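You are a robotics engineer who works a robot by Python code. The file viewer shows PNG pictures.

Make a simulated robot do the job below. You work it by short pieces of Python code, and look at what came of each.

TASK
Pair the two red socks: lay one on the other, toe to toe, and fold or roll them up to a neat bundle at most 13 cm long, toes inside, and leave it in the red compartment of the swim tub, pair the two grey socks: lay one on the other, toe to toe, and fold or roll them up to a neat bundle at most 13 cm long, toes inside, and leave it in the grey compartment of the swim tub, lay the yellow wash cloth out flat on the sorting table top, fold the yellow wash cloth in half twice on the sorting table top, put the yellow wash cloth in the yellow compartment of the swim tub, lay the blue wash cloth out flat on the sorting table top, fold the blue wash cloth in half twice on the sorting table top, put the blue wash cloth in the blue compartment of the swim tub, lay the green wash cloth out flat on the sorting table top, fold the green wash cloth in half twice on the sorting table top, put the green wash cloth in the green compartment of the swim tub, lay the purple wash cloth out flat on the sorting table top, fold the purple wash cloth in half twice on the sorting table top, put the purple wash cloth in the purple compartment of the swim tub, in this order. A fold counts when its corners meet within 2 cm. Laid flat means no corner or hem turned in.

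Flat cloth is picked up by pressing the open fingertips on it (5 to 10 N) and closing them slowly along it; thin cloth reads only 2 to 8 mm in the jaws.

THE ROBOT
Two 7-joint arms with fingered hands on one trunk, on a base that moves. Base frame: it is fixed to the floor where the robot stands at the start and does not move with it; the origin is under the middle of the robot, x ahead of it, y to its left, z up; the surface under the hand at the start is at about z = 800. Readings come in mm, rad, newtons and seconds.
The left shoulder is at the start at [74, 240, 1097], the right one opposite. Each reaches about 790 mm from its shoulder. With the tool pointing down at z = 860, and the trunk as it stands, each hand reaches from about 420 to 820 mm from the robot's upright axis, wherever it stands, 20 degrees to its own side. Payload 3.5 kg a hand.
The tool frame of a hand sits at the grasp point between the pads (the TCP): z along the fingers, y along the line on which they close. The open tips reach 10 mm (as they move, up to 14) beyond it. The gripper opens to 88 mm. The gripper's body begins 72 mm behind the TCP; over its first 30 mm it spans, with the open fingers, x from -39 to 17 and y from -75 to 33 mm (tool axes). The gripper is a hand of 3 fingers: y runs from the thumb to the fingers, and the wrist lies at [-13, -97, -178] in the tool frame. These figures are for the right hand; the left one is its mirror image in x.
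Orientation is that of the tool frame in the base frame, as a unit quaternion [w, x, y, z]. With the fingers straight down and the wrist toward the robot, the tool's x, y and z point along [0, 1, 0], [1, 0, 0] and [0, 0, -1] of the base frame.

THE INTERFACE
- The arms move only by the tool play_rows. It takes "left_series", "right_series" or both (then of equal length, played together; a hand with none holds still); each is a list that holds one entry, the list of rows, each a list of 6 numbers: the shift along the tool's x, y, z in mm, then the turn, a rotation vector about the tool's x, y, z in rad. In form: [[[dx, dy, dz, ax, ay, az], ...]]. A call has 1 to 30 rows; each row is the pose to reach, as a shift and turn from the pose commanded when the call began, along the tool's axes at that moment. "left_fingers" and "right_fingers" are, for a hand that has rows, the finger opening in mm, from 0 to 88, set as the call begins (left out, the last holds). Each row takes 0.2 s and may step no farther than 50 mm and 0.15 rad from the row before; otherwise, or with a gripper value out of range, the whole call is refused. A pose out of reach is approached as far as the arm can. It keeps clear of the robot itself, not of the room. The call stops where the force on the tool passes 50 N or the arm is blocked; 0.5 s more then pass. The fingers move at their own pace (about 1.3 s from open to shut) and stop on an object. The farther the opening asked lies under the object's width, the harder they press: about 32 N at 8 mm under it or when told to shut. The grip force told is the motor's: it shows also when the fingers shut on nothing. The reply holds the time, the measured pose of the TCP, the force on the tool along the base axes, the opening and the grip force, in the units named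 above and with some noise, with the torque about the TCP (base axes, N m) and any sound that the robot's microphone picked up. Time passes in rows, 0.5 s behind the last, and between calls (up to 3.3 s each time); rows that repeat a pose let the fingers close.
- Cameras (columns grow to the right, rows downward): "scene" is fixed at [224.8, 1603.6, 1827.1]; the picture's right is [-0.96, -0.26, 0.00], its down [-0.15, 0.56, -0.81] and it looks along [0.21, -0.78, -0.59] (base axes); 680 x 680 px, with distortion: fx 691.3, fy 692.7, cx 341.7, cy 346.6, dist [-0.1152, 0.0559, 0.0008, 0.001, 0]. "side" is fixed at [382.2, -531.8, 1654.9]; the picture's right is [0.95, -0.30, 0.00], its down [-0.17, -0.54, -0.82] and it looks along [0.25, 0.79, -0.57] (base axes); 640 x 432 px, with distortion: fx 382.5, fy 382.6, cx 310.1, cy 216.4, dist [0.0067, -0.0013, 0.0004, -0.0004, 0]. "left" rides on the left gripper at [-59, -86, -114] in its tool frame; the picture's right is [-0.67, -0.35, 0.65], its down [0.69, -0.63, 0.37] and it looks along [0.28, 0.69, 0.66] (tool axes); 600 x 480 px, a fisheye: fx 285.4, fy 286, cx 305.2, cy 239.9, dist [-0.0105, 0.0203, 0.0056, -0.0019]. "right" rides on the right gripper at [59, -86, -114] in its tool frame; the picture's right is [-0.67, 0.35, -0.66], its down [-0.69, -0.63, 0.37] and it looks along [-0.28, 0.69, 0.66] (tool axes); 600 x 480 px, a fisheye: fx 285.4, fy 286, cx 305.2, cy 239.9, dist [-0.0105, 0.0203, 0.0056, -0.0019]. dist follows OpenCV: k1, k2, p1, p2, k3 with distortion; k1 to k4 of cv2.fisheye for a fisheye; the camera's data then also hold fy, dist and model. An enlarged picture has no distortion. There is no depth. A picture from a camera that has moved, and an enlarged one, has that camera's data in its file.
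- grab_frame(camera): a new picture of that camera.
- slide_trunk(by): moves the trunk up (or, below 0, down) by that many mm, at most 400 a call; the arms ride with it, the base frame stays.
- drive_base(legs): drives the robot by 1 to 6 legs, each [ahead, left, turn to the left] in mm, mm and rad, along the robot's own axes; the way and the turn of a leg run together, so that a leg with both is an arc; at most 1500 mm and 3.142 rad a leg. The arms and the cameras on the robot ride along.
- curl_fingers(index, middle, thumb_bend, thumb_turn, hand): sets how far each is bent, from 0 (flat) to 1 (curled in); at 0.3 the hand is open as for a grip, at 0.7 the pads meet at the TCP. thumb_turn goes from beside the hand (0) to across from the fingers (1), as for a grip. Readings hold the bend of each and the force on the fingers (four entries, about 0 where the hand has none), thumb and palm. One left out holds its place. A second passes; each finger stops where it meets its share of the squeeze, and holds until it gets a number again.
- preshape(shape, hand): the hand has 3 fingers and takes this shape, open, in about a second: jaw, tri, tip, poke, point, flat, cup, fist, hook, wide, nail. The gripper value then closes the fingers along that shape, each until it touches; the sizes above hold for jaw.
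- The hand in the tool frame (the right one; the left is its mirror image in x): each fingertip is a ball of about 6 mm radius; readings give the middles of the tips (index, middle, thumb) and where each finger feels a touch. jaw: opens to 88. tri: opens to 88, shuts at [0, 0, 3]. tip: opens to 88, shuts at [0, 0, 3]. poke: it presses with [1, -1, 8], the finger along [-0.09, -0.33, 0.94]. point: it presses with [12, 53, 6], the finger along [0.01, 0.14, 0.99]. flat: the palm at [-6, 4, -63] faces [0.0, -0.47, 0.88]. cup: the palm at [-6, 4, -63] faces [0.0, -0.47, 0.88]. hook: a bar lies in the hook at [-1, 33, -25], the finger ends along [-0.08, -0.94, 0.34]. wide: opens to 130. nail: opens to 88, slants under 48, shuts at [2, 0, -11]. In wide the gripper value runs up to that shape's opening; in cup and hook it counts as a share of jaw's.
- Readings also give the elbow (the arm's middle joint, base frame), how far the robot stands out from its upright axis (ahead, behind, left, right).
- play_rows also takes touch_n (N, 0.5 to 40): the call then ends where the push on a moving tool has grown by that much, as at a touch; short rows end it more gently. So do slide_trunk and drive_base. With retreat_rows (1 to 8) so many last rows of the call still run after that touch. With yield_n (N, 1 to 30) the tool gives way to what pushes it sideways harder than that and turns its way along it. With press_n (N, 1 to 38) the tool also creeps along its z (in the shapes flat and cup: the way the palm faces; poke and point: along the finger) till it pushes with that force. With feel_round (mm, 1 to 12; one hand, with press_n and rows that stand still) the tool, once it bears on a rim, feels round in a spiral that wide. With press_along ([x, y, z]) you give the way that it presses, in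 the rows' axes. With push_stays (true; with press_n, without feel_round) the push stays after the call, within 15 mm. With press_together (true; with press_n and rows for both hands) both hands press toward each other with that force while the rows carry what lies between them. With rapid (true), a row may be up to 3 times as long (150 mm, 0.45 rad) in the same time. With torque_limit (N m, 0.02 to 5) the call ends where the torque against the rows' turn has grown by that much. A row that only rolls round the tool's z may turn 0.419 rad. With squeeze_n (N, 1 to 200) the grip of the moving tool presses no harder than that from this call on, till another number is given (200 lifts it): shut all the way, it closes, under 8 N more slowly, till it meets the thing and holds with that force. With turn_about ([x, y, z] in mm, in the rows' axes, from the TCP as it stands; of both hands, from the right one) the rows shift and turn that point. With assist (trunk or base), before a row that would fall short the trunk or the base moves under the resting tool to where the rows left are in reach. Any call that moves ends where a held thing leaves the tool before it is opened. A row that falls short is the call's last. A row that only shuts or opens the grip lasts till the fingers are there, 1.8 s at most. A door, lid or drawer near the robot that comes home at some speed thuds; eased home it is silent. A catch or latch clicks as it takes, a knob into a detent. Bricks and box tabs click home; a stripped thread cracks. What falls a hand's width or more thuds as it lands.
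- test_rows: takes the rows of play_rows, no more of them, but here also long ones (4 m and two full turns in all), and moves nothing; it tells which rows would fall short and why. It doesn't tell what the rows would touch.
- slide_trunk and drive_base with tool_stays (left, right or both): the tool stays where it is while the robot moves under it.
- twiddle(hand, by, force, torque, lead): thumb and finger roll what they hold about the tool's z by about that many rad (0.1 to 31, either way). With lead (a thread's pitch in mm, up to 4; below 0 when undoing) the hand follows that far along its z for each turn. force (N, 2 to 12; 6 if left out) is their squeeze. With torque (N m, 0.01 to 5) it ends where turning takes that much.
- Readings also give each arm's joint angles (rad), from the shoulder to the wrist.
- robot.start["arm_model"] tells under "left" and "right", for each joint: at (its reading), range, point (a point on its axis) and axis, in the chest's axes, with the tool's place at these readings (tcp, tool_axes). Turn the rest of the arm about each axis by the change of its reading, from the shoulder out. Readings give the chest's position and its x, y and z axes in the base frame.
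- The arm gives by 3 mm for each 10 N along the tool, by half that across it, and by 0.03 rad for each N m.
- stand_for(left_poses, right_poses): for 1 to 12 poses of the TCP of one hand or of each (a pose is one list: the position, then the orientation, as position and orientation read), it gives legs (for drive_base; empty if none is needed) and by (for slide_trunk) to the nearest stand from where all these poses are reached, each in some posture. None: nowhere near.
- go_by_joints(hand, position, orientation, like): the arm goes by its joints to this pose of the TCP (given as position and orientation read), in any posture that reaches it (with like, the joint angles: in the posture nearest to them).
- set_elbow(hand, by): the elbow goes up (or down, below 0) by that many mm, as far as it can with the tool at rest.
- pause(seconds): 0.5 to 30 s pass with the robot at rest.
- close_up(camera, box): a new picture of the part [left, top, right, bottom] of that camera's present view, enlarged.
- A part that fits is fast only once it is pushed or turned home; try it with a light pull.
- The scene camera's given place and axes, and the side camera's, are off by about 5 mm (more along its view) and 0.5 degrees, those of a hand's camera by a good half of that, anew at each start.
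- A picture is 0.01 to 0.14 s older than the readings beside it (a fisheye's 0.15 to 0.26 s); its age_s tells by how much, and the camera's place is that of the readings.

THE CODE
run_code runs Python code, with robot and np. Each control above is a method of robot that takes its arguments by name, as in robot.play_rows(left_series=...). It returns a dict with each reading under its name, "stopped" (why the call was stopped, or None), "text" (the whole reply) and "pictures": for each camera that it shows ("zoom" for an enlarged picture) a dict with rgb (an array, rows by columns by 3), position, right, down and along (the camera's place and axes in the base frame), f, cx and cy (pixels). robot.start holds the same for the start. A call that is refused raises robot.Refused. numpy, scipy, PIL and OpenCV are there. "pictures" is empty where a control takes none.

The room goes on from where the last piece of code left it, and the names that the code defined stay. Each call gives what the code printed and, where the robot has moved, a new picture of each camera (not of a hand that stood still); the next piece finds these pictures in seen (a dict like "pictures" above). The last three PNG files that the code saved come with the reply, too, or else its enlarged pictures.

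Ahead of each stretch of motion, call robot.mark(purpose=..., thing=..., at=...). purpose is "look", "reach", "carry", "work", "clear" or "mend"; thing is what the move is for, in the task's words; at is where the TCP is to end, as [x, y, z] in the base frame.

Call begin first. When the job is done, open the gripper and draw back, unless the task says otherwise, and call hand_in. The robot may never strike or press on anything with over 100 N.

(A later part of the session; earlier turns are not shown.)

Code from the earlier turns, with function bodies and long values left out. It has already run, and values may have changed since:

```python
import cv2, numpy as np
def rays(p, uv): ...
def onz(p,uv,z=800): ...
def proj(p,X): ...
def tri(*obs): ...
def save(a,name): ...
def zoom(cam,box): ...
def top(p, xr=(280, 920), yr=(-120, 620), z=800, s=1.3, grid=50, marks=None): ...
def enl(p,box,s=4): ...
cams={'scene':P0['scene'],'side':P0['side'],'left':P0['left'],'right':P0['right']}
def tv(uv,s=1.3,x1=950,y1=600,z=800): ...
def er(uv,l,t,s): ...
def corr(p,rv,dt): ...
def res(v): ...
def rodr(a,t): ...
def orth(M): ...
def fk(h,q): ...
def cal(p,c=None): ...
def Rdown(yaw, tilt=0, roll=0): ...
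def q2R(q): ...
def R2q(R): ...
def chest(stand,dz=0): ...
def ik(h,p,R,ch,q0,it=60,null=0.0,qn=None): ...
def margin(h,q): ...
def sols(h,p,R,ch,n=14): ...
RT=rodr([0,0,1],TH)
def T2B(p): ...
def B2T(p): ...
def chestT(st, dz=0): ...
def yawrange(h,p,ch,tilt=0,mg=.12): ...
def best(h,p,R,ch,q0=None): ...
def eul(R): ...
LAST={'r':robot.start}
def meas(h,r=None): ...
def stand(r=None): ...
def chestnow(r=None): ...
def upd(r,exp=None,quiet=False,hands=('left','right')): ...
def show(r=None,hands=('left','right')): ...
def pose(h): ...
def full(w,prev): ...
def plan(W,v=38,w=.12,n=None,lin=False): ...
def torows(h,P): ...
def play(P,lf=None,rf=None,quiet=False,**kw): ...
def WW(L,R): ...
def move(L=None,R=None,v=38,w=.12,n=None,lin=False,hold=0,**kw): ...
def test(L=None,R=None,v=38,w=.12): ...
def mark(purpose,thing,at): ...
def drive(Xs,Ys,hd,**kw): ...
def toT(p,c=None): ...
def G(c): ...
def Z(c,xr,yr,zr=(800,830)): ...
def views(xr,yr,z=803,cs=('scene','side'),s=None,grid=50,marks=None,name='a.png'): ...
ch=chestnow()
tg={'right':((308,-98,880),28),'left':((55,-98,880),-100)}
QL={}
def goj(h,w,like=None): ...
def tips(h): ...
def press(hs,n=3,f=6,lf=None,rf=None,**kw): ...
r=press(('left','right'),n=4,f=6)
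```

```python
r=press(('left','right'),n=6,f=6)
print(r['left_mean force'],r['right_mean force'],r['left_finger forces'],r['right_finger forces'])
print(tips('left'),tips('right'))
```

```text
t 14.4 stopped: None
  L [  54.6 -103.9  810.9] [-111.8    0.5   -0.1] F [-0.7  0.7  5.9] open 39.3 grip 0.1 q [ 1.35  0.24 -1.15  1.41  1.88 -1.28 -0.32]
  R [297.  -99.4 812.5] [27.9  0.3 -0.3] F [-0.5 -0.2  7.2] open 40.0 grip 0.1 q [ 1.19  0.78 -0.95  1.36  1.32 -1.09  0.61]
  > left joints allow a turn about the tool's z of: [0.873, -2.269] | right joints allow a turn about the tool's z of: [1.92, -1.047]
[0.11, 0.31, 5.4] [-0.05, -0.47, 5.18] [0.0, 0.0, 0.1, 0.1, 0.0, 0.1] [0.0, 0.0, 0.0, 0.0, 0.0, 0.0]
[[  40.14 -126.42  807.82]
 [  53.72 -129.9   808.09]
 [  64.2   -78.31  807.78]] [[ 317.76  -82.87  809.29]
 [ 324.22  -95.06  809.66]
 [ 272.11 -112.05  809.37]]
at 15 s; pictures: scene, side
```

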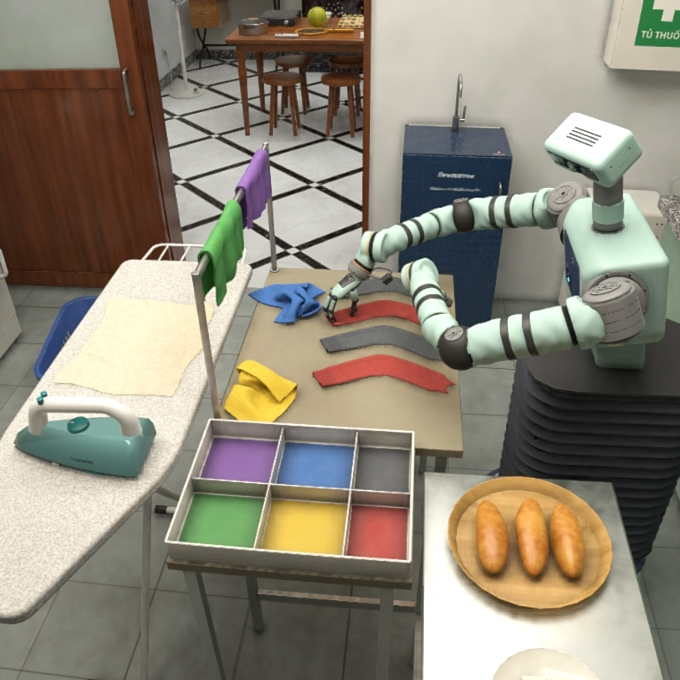

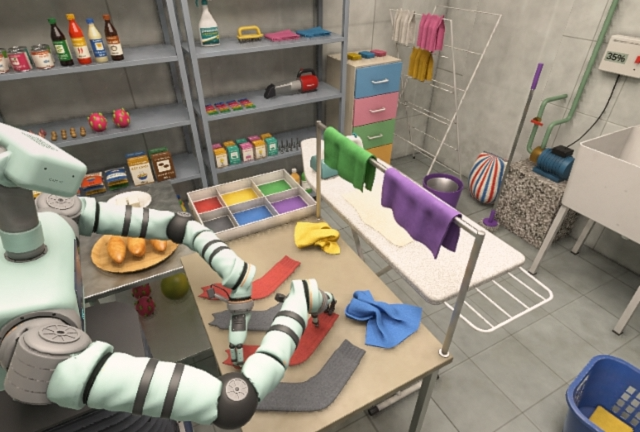

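```python
def pinch(hs,shift={},n=6,k=3,f=6,op=0,**kw):
    P={}
    for h in hs:
        p=pose(h);A=np.repeat(p[None],n,0);d=shift.get(h,0)
        y=Rdown(p[3])[:,1]
        A[:,:3]+=np.minimum(1,np.arange(1,n+1)/k)[:,None]*d*y
        P[h]=A
    return play(P,lf=op,rf=op,press_n=f,**kw)
r=pinch(('left','right'),{'right':-16})
print(r['left_finger forces'],r['right_finger forces'],r['left_fingertips'],r['right_fingertips'])
```

```text
t 16.7 stopped: None
  L [  54.5 -104.1  811.4] [-111.9    0.2   -0.1] F [ 0.4 -1.2  5.6] open 0.0 grip 0.1 q [ 1.35  0.24 -1.15  1.41  1.88 -1.28 -0.32]
  R [ 283.5 -105.9  810.8] [27.9  0.2 -0.2] F [-0.3 -0.   7. ] open 0.2 grip 0.0 q [ 1.16  0.83 -0.95  1.45  1.31 -1.1   0.65]
  > left joints allow a turn about the tool's z of: [0.698, -2.269] | right joints allow a turn about the tool's z of: [1.92, -1.222]
[0.0, 0.0, 0.0, 0.0, 0.0, 0.0] [0.0, 0.0, 0.1, 0.0, 0.0, 0.0] [[-4.8, 5.0, 4.5], [8.6, 6.0, 3.0], [0.4, -9.9, 2.6]] [[5.0, 3.3, 3.2], [-9.3, 2.4, 3.5], [-0.1, -10.6, 3.5]]
at 17 s; pictures: scene, right, left, side
```

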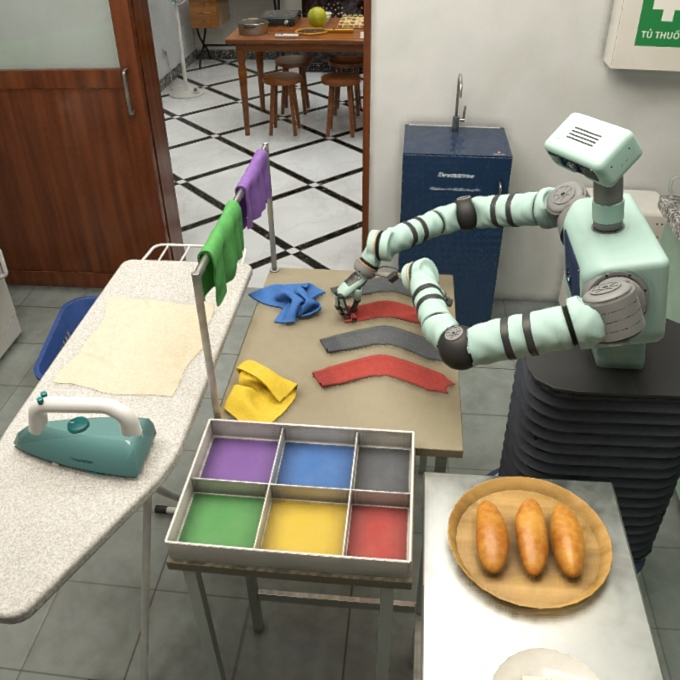

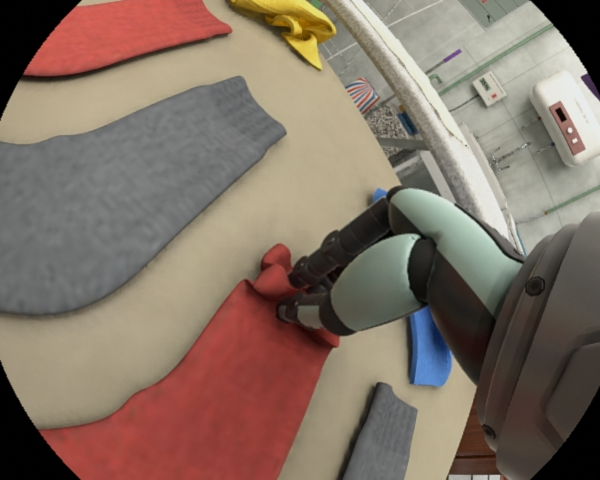

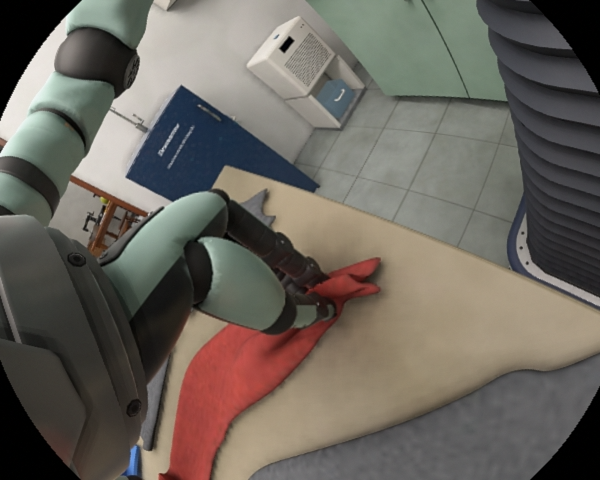

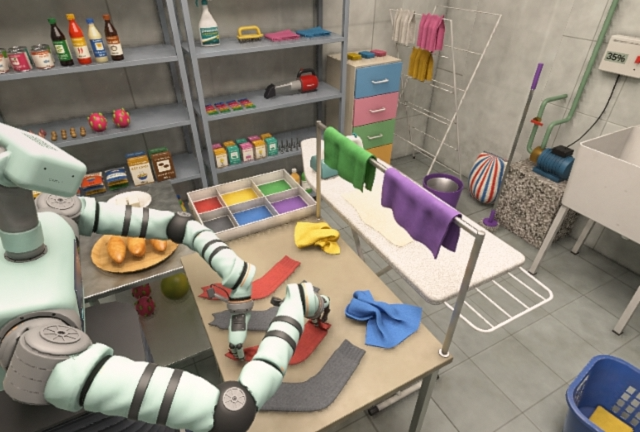

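```python
mark('carry','red sock onto the other red sock',(55,145,815))
pl,pr=pose('left'),pose('right')
move(L=[pl[:3]+[0,0,30],pl[:3]+[2,10,100]],R=[pr[:3]+[0,0,30],pr[:3]+[-2,10,100]],v=18)
r=LAST['r'];print(r['left_finger forces'],r['right_finger forces'],r['left_fingertips'],r['right_fingertips'])
```

```text
t 19.9 stopped: None
  L [ 57.6 -96.  907.3] [-111.8    0.3   -0.2] F [ 0.3  0.1 -0.4] open 0.0 grip 32.1 q [ 1.52  0.34 -1.07  1.53  2.05 -1.39 -0.16]
  R [280.2 -96.5 909.8] [27.9 -0.   0. ] F [ 0.6 -0.5 -0.5] open 0.2 grip 32.1 q [ 1.32  0.9  -0.91  1.54  1.49 -1.31  0.77]
  > left joints allow a turn about the tool's z of: [0.524, -2.269] | right joints allow a turn about the tool's z of: [1.745, -1.396]
[0.1, 0.1, 0.0, 0.0, 0.0, 0.0] [0.1, 0.1, 0.1, 0.0, 0.0, 0.0] [[-5.4, 3.5, 3.8], [9.4, 1.1, 3.0], [0.4, -7.1, 2.5]] [[6.0, 1.1, 3.3], [-10.2, 0.3, 3.2], [-1.0, -8.0, 2.6]]
at 20 s; pictures: scene, right, left, side
```

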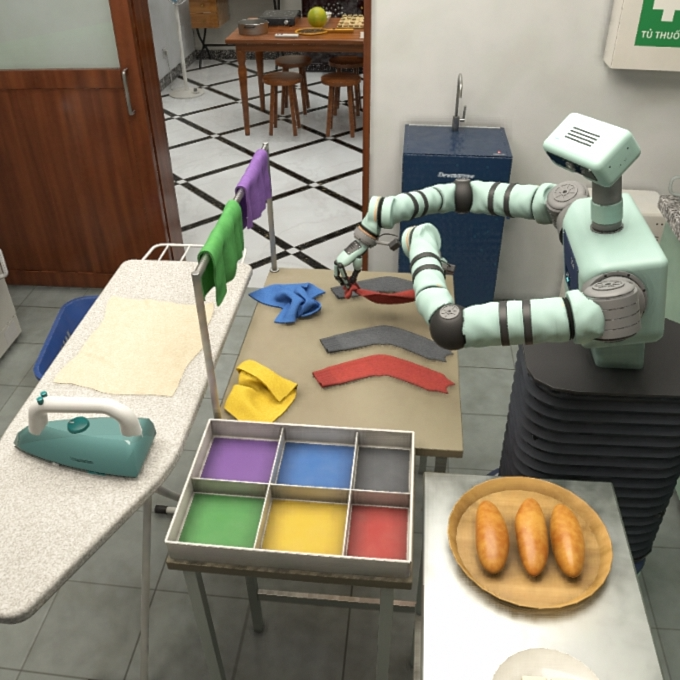

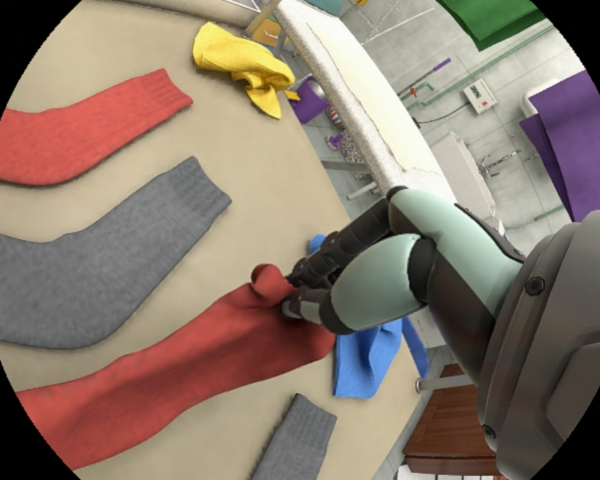

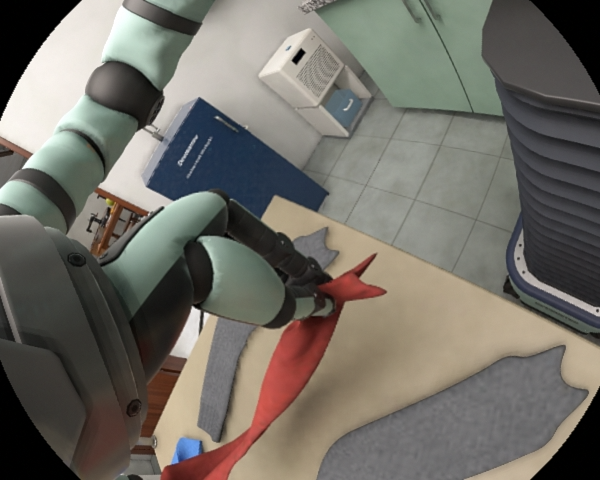

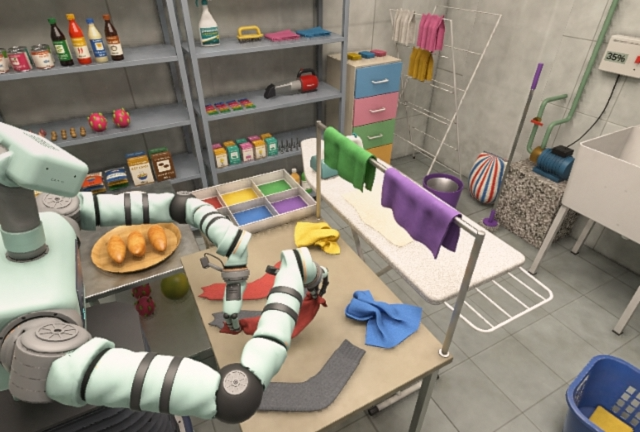

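```python
za=toT(zoom('scene',[320,240,450,370]),'scene'); zb=toT(zoom('side',[200,260,380,400]),'side')
print(proj(za,[[183,-157,803],[183,-110,860],[183,-110,830]]),proj(zb,[[183,-157,803],[183,-110,860],[183,-110,830]]))
```

```text
[[347.84 358.67]
 [347.7  314.57]
 [345.51 364.87]] [[332.07 283.04]
 [305.43 197.44]
 [307.13 220.84]]
at 20 s; pictures: 032_zoom.png, 033_zoom.png
```

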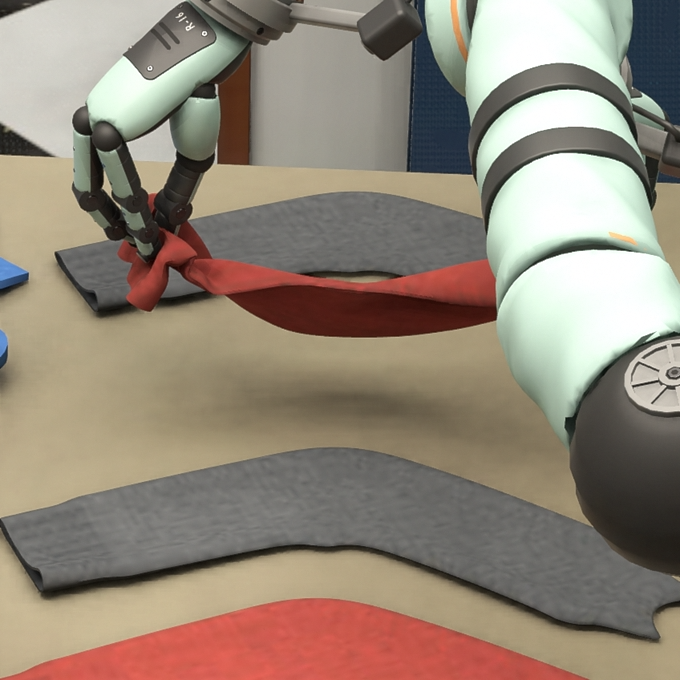

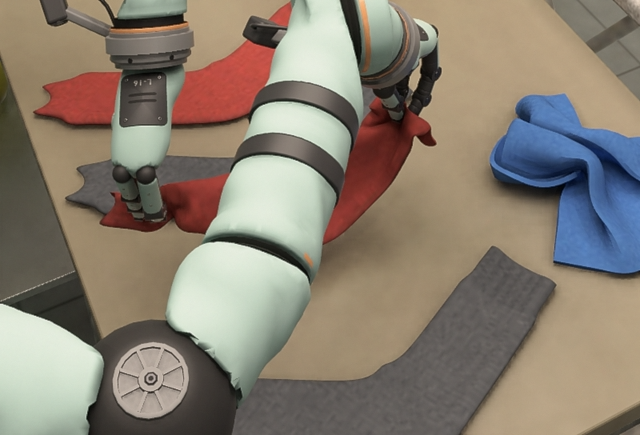

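```python
print(tri((za,(350,336)),(zb,(318,250))))
dl=np.array([0.5,250,0])
def arc(p): return [(p[0],p[1]+250-120,905),(p[0],p[1]+250-66,880),(p[0],p[1]+250-25,852),(p[0],p[1]+250,819)]
test(L=arc(pl),R=arc(pr),v=22)
```

```text
(array([ 180.74, -139.49,  827.98]), [1.3, 1.3])
14 rows: every row is in reach
left fingertips at the last pose, as now bent (base frame): [[336.0, 346.0, 816.0], [351.0, 344.0, 817.0], [344.0, 354.0, 817.0]]
right fingertips at the last pose, as now bent (base frame): [[567.0, 387.0, 814.0], [577.0, 374.0, 814.0], [564.0, 376.0, 814.0]]
at 20 s; pictures: scene, side
```

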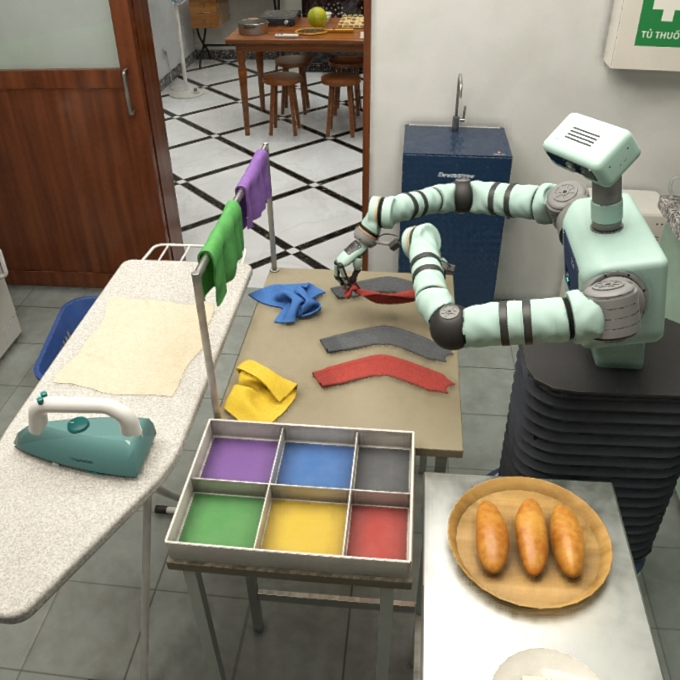

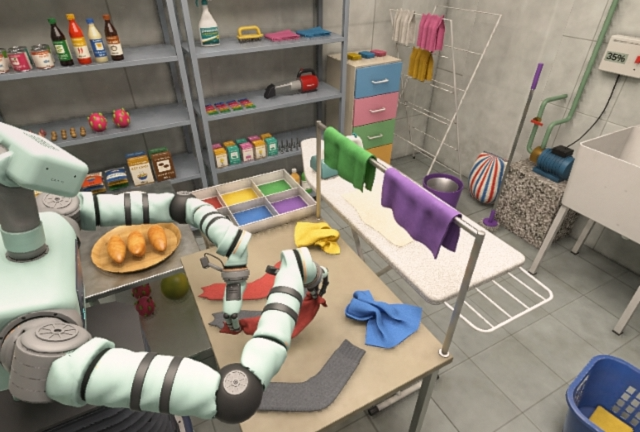

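```python
def arc(p): return [(p[0],p[1]+250-125,905),(p[0],p[1]+250-58,883),(p[0],p[1]+250-20,850),(p[0],p[1]+250,817)]
move(L=arc(pl),R=arc(pr),v=20)
V=views((-20,380),(-20,260),cs=('scene','side','right','left'),s=1.8)
```

```text
t 24.5 stopped: None
  L [ 55.  146.  819.3] [-111.9   -0.2   -0. ] F [-0.   0.5  0.3] open 0.0 grip 31.9 q [ 1.04  0.95 -0.95  1.94  2.12 -1.41 -0.53]
  R [283.3 143.8 815.5] [27.9  0.1 -0.1] F [-0.8  0.3  2. ] open 0.2 grip 32.1 q [ 1.46  0.19 -1.09  0.95  1.13 -1.15  0.94]
  > left joints allow a turn about the tool's z of: [0.698, -2.094] | right joints allow a turn about the tool's z of: [0.873, -0.698]
scale 1.8
at 25 s; pictures: scene, right, left, side, a.png
```

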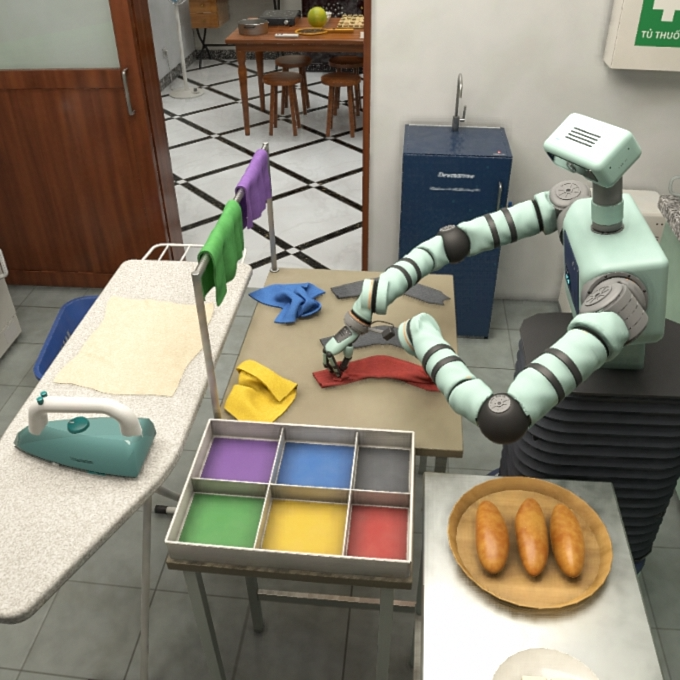

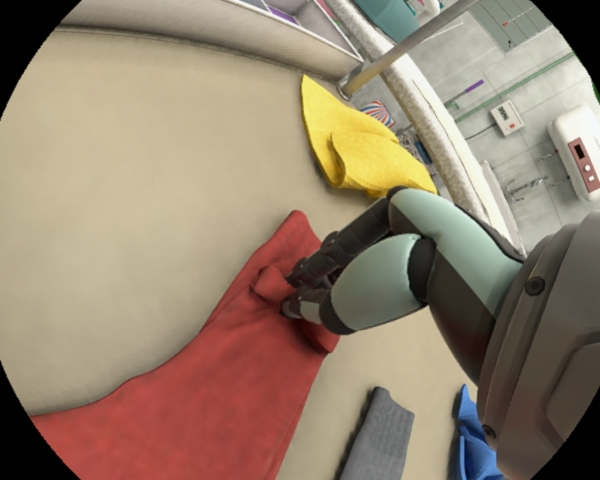

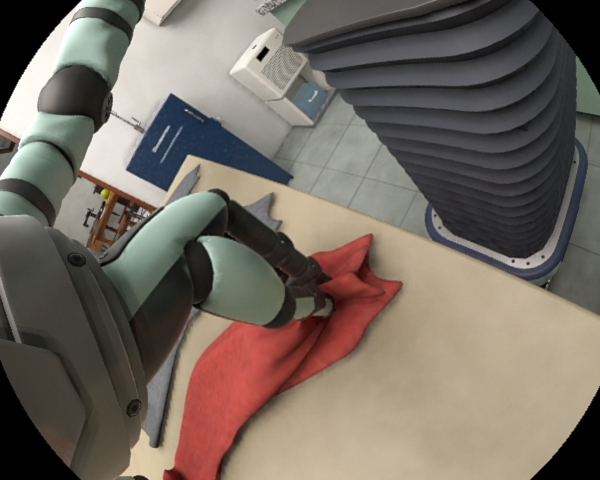

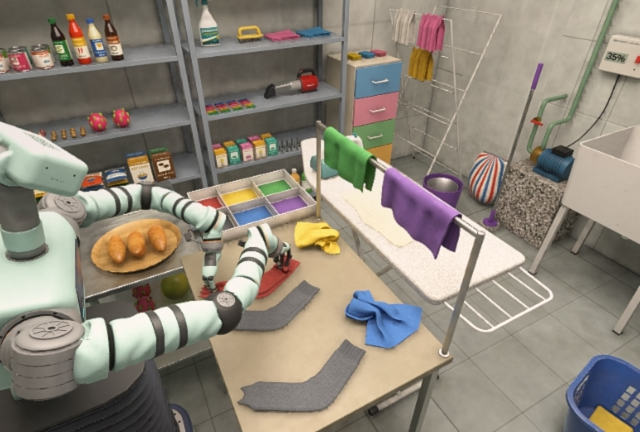

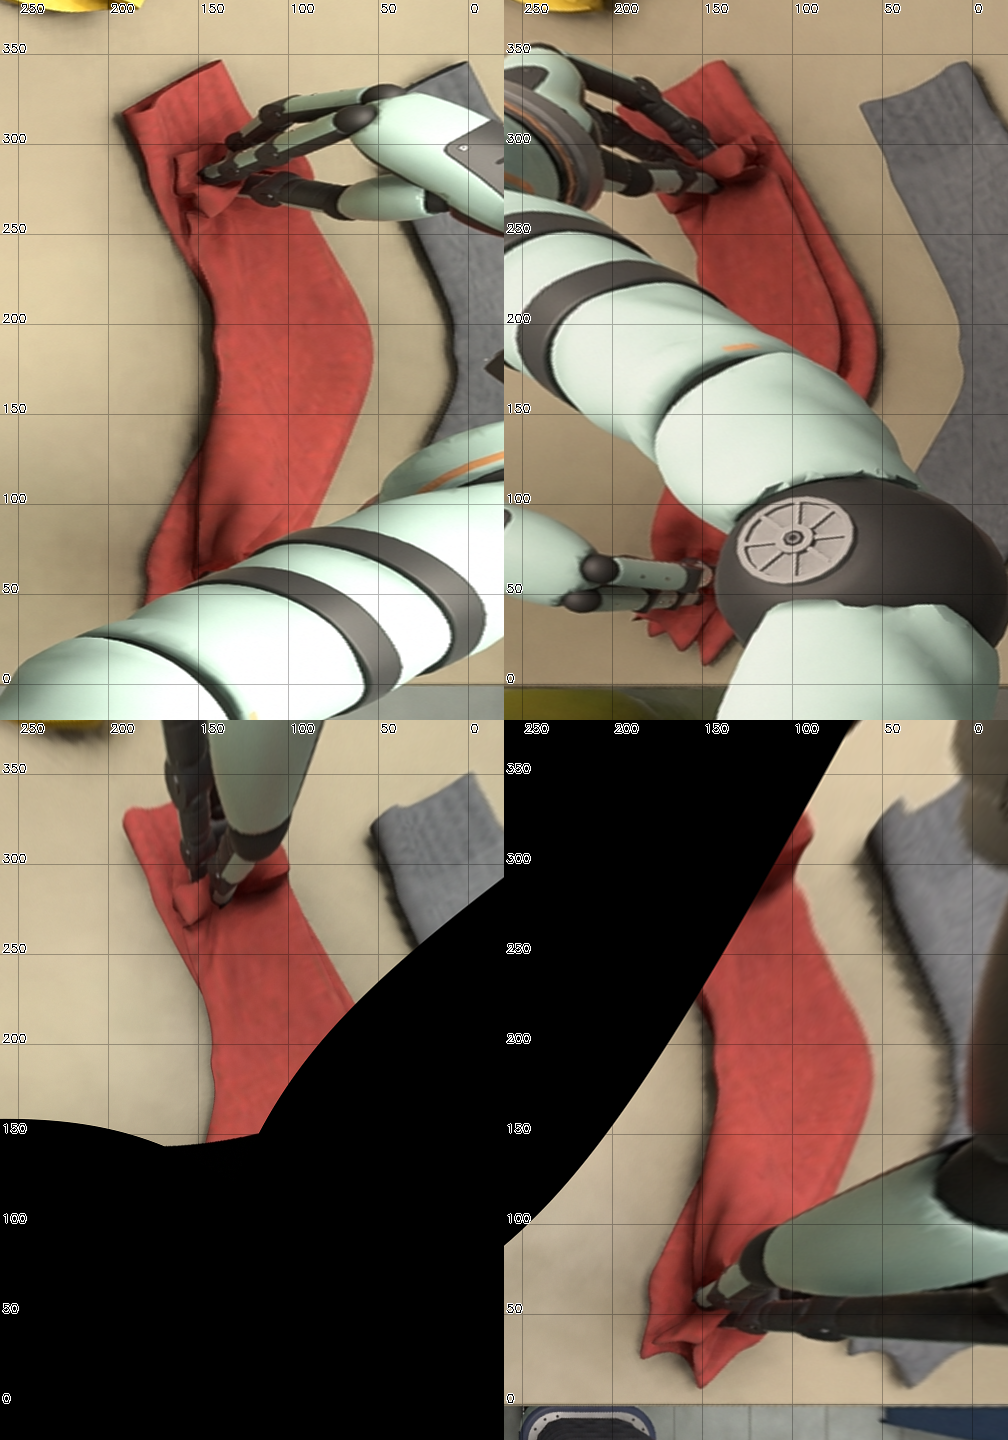

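```python
mark('clear','red sock',(55,146,850))
p=pose('left');A=np.repeat(p[None],6,0);A[:,2]=815
q=pose('right');B=np.repeat(q[None],6,0);B[:,:3]+=np.minimum(1,np.arange(0,6)/3)[:,None]*16*Rdown(q[3])[:,1];B[:,2]=815
r=play({'left':A,'right':B},lf=42,rf=42)
```

```text
t 26.2 stopped: None
  L [ 54.5 148.1 815. ] [-112.    -0.2   -0. ] F [-0.3  0.2 -0.1] open 42.3 grip 0.0 q [ 1.03  0.95 -0.95  1.94  2.11 -1.4  -0.54]
  R [298.6 149.9 813.3] [27.9  0.1 -0.1] F [0.4 0.4 0.6] open 19.9 grip 6.8 q [ 1.49  0.12 -1.08  0.79  1.15 -1.09  0.84]
  > left joints allow a turn about the tool's z of: [0.873, -2.094] | right joints allow a turn about the tool's z of: [0.698, -0.524]
at 26 s; pictures: scene, right, left, side
```

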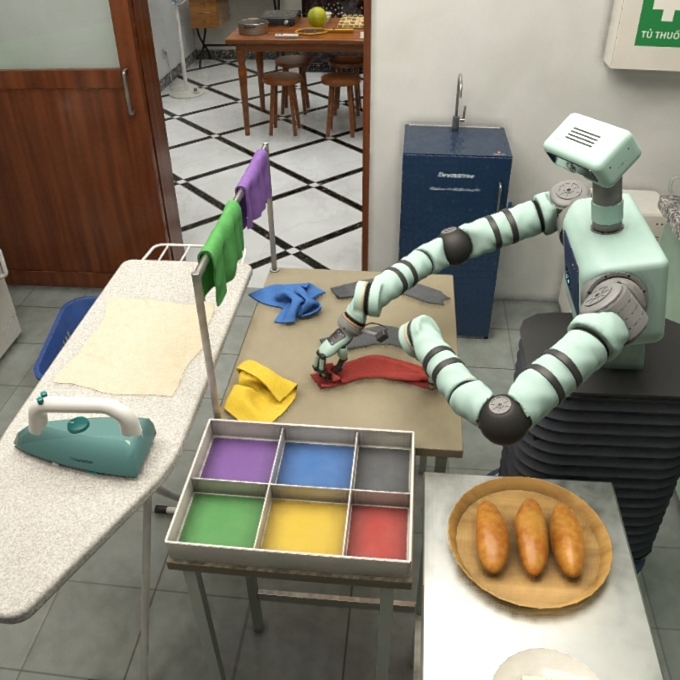

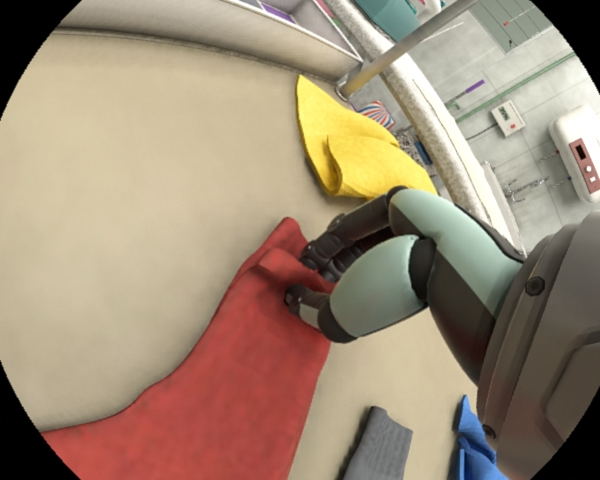

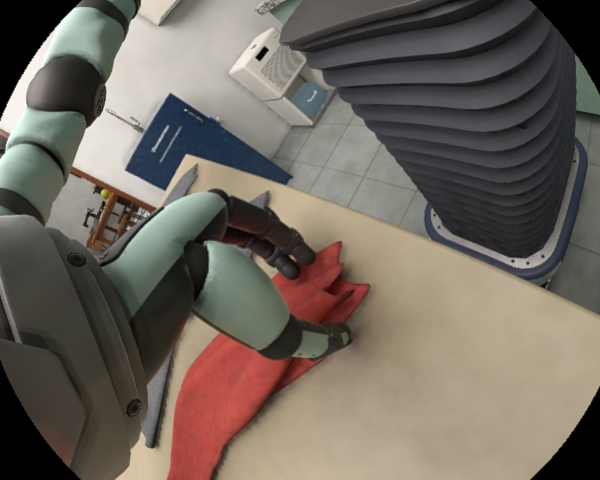

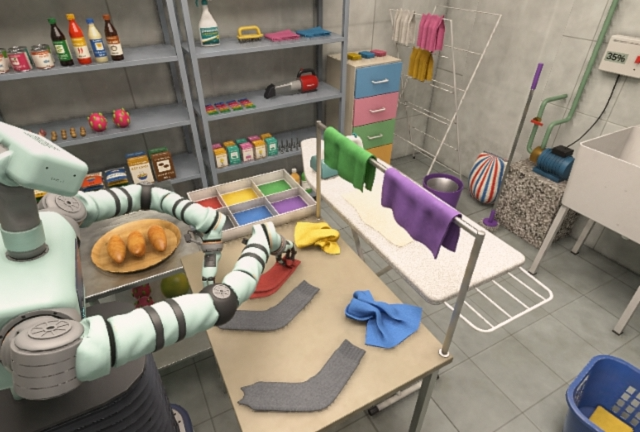

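```python
print(LAST['r']['right_fingertips'],LAST['r']['right_bend'])
move(L=[(56,146,830),(60,146,870,-112)],R=[(298,150,830),(285,110,885,28)],v=22,lf=60,rf=42)
V=views((-20,380),(-20,260),cs=('scene','side','right','left'),s=1.8)
```

```text
[[4.4, 11.5, 0.9], [-9.0, 11.4, 1.0], [1.9, -2.2, -3.2]] [0.68, 0.67, 0.64, 1.0]
t 28.3 stopped: None
  L [ 60.7 145.8 868.2] [-112.    -0.2   -0. ] F [-0.6 -0.1 -0.1] open 57.7 grip 0.0 q [ 1.14  1.   -0.93  1.97  2.23 -1.45 -0.46]
  R [284.7 112.1 884.9] [27.9  0.1 -0.2] F [ 0.2  0.1 -0.2] open 40.3 grip 0.1 q [ 1.51  0.35 -1.04  1.16  1.27 -1.32  1.  ]
  > left joints allow a turn about the tool's z of: [0.873, -2.269] | right joints allow a turn about the tool's z of: [1.222, -0.873]
scale 1.8
at 28 s; pictures: scene, right, left, side, a.png
```

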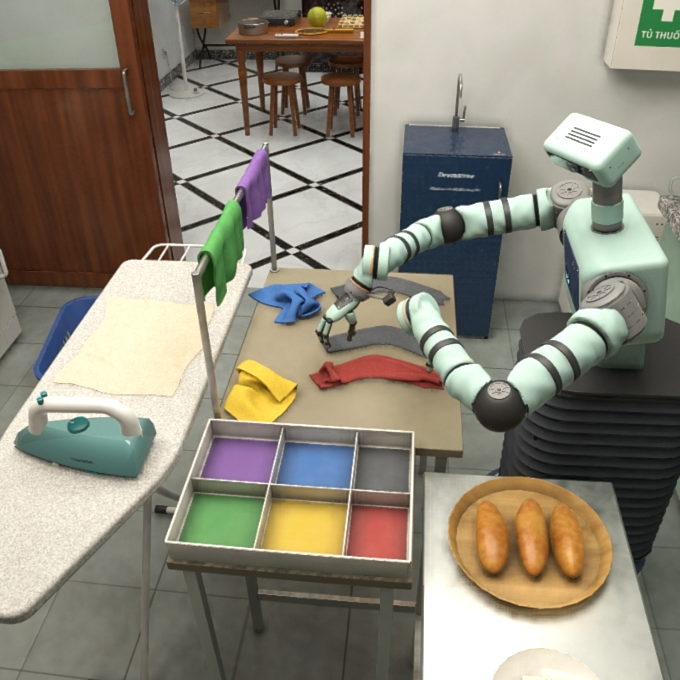

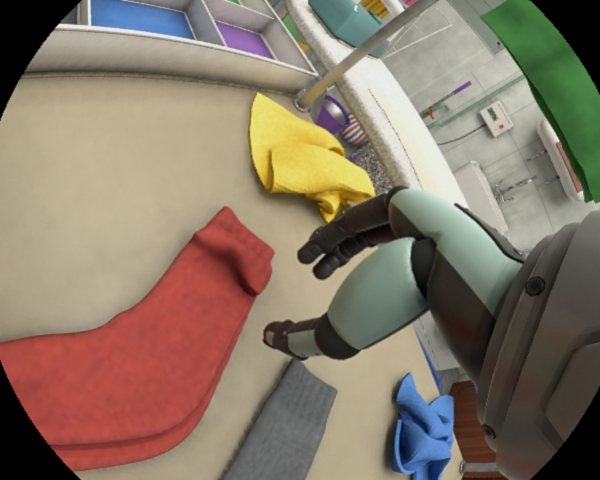

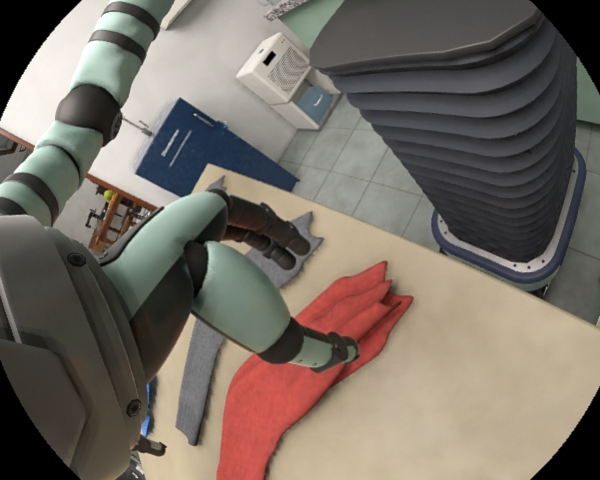

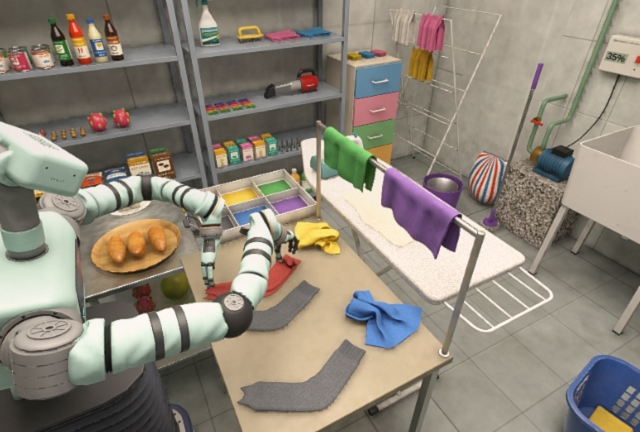

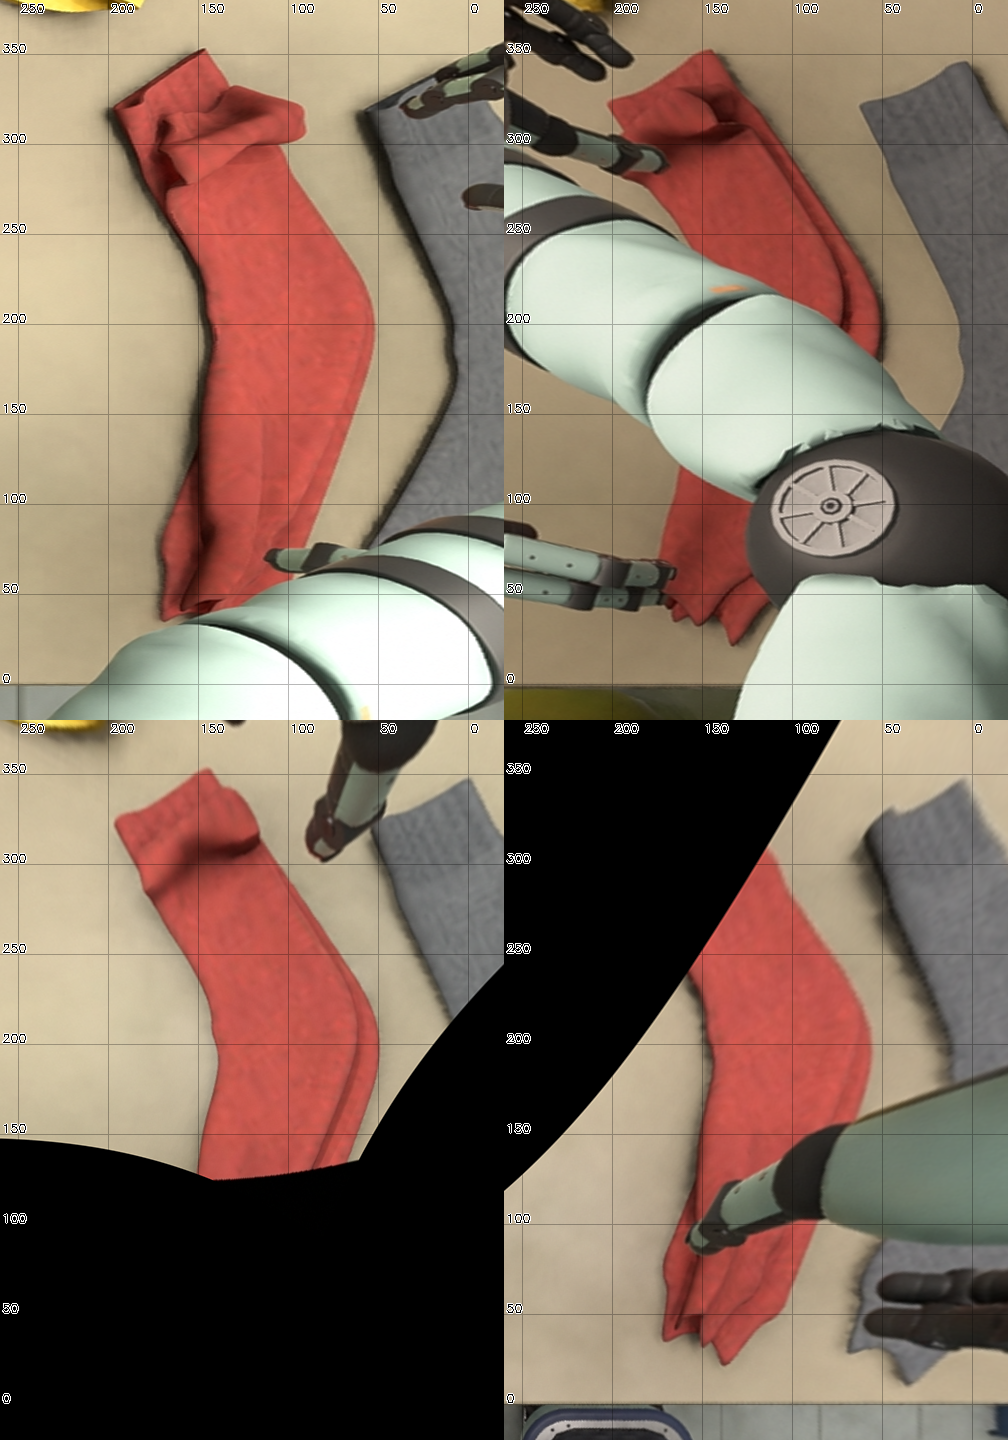

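```python
mark('reach','toes of the red socks',(64,140,812))
L=[(62,142,862,-70),(64,140,840,-32),(64,140,816,-28)];R=[(275,50,900,26),(262,-20,905,22),(255,-60,905,20)]
test(L=L,R=R)
move(L=L,R=R,lf=40,rf=40,v=25)
r=press(('left',),n=6,f=7)
print(tips('left'))
```

```text
15 rows: every row is in reach
left fingertips at the last pose, as now bent (base frame): [[385.0, 325.0, 814.0], [390.0, 338.0, 814.0], [318.0, 352.0, 815.0]]
right fingertips at the last pose, as now bent (base frame): [[596.0, 192.0, 902.0], [603.0, 180.0, 902.0], [552.0, 161.0, 903.0]]
t 32.3 stopped: None
  L [ 63.6 139.  817.7] [-28.2  -0.1  -0.2] F [-0.4 -1.2  0.7] open 37.9 grip 0.0 q [ 0.96  0.95 -1.05  2.35  1.03 -1.57  1.52]
  R [256.6 -60.2 905.9] [20.1 -0.2  0.1] F [ 0.8  0.8 -0.2] open 39.5 grip 0.1 q [ 1.33  0.85 -0.95  1.67  1.38 -1.44  1.13]
  > left joints allow a turn about the tool's z of: [5.236, -0.873] | right joints allow a turn about the tool's z of: [1.396, -1.745]
t 34.0 stopped: None
  L [ 62.2 139.6 813.1] [-28.2   0.4  -0. ] F [ 0.  -0.9  5.7] open 39.2 grip 0.0 q [ 0.95  0.95 -1.05  2.34  1.   -1.56  1.51]
  > left joints allow a turn about the tool's z of: [5.236, -0.698]
[[ 83.5  122.87 810.59]
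 [ 87.89 135.95 810.37]
 [ 38.1  152.27 810.  ]]
at 34 s; pictures: scene, right, left, side
```

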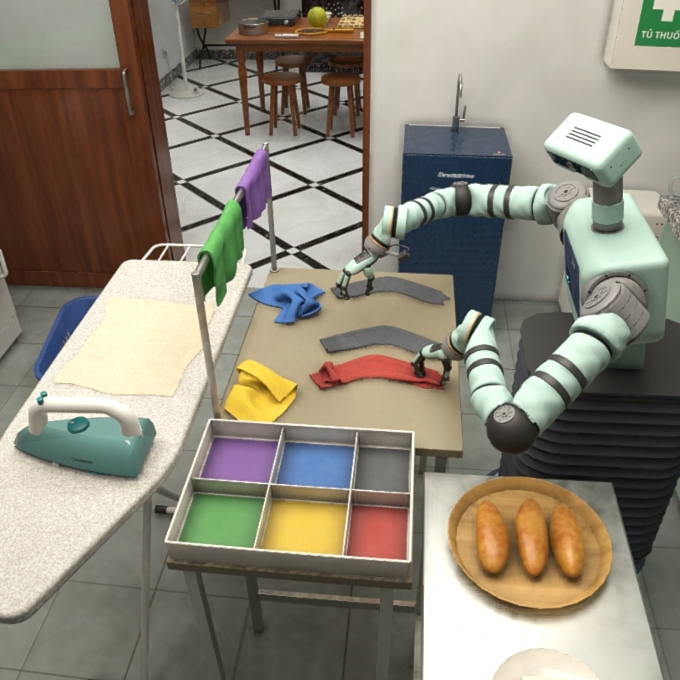

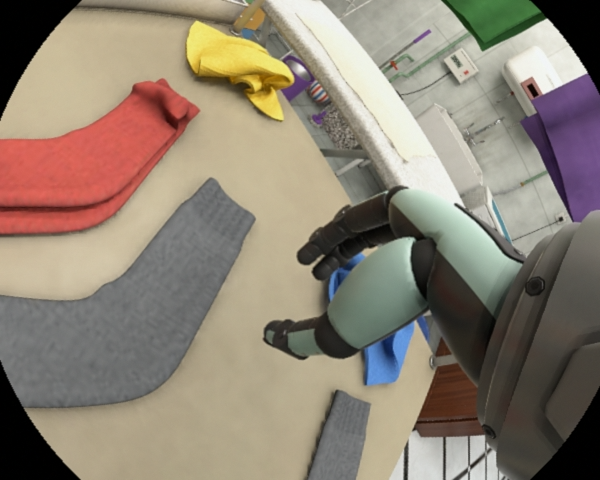

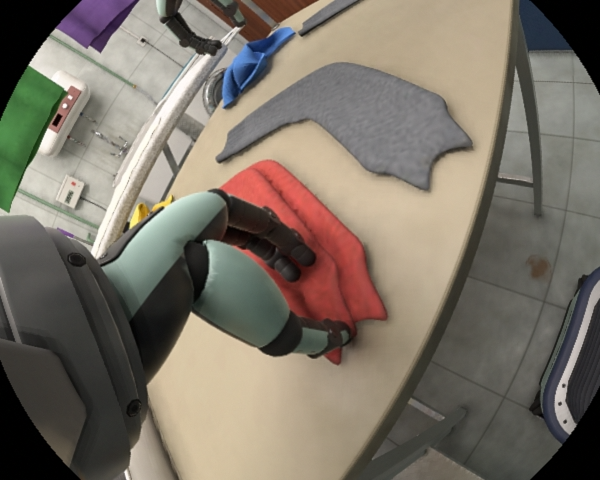

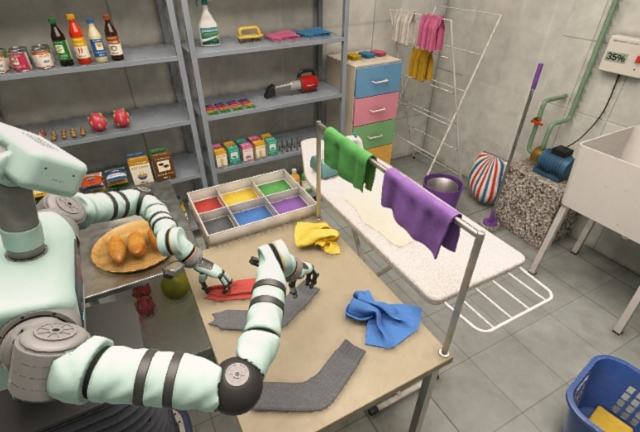

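```python
r=pinch(('left',),{'left':14},n=7,f=7)
print(r['left_fingertips'])
mark('work','red socks, fold toes over the leg',(250,133,822))
p=pose('left')
move(L=[(p[0]+4,p[1]-1,835,-28),(p[0]+25,p[1]-5,868,-22)],v=16)
za=Z('scene',(0,200),(60,200),(800,900))
```

```text
t 35.9 stopped: None
  L [ 74.4 131.4 812.9] [-28.2   0.3  -0. ] F [ 1.5 -0.6  9.5] open 0.1 grip 16.6 q [ 0.98  0.92 -1.05  2.29  1.02 -1.55  1.49]
  > left joints allow a turn about the tool's z of: [5.236, -0.873]
[[-5.3, 3.7, 4.0], [9.2, 1.4, 4.5], [0.8, -11.1, 3.7]]
t 38.5 stopped: None
  L [ 99.1 127.2 867. ] [-21.9   0.3   0. ] F [-0.2 -0.7  0.1] open 0.1 grip 31.8 q [ 1.13  0.91 -1.    2.28  1.24 -1.73  1.66]
  > left joints allow a turn about the tool's z of: [2.793, -0.698]
at 39 s; pictures: scene, left, side, 056_zoom.png
```

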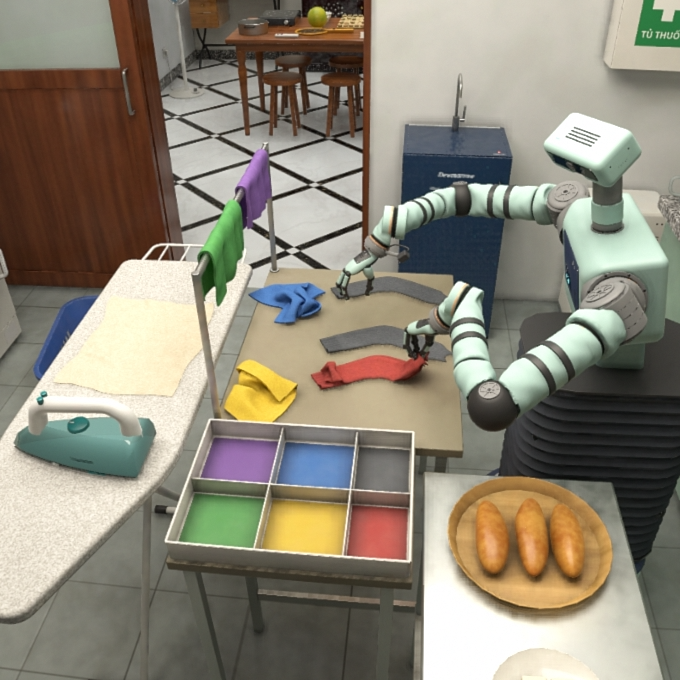

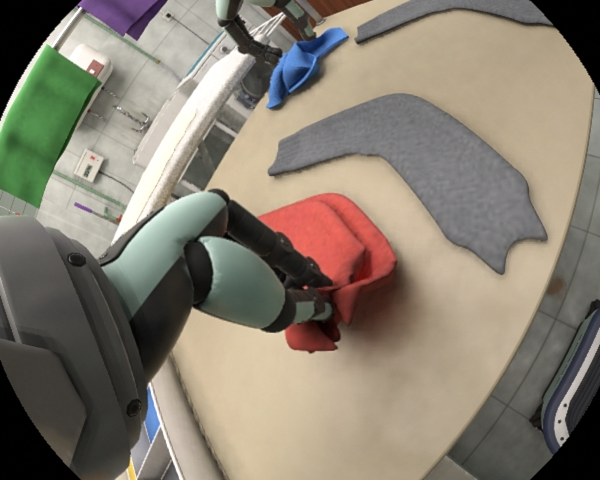

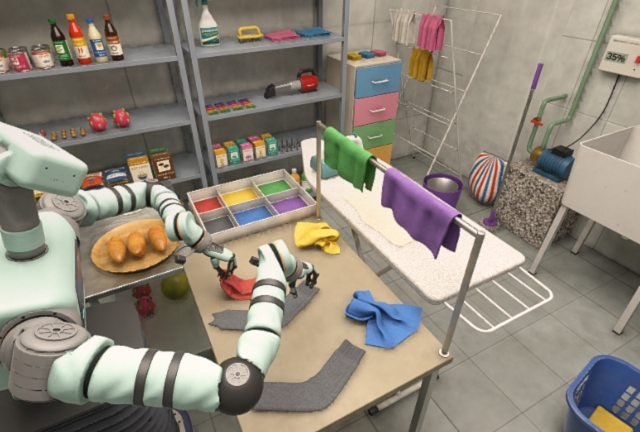

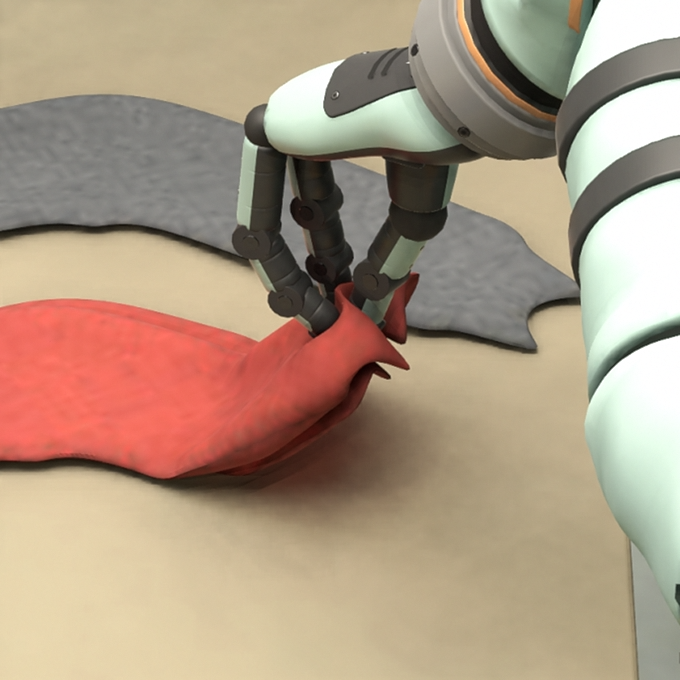

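```python
move(L=[(135,122,888,-12),(185,121,890,0,-5),(230,128,865,10,-10),(258,136,826,16,-15)],v=18)
V=views((100,380),(0,240),cs=('scene','side','right','left'),s=2.4)
```

```text
t 44.3 stopped: None
  L [257.6 138.1 825.7] [ 15.9 -14.8  -0.1] F [-0.3 -1.4  0.7] open 0.1 grip 31.9 q [ 1.34  0.59 -1.02  1.35  1.44 -1.8   1.81]
  > left joints allow a turn about the tool's z of: [1.745, -1.047]
scale 2.4
at 44 s; pictures: scene, left, side, a.png
```

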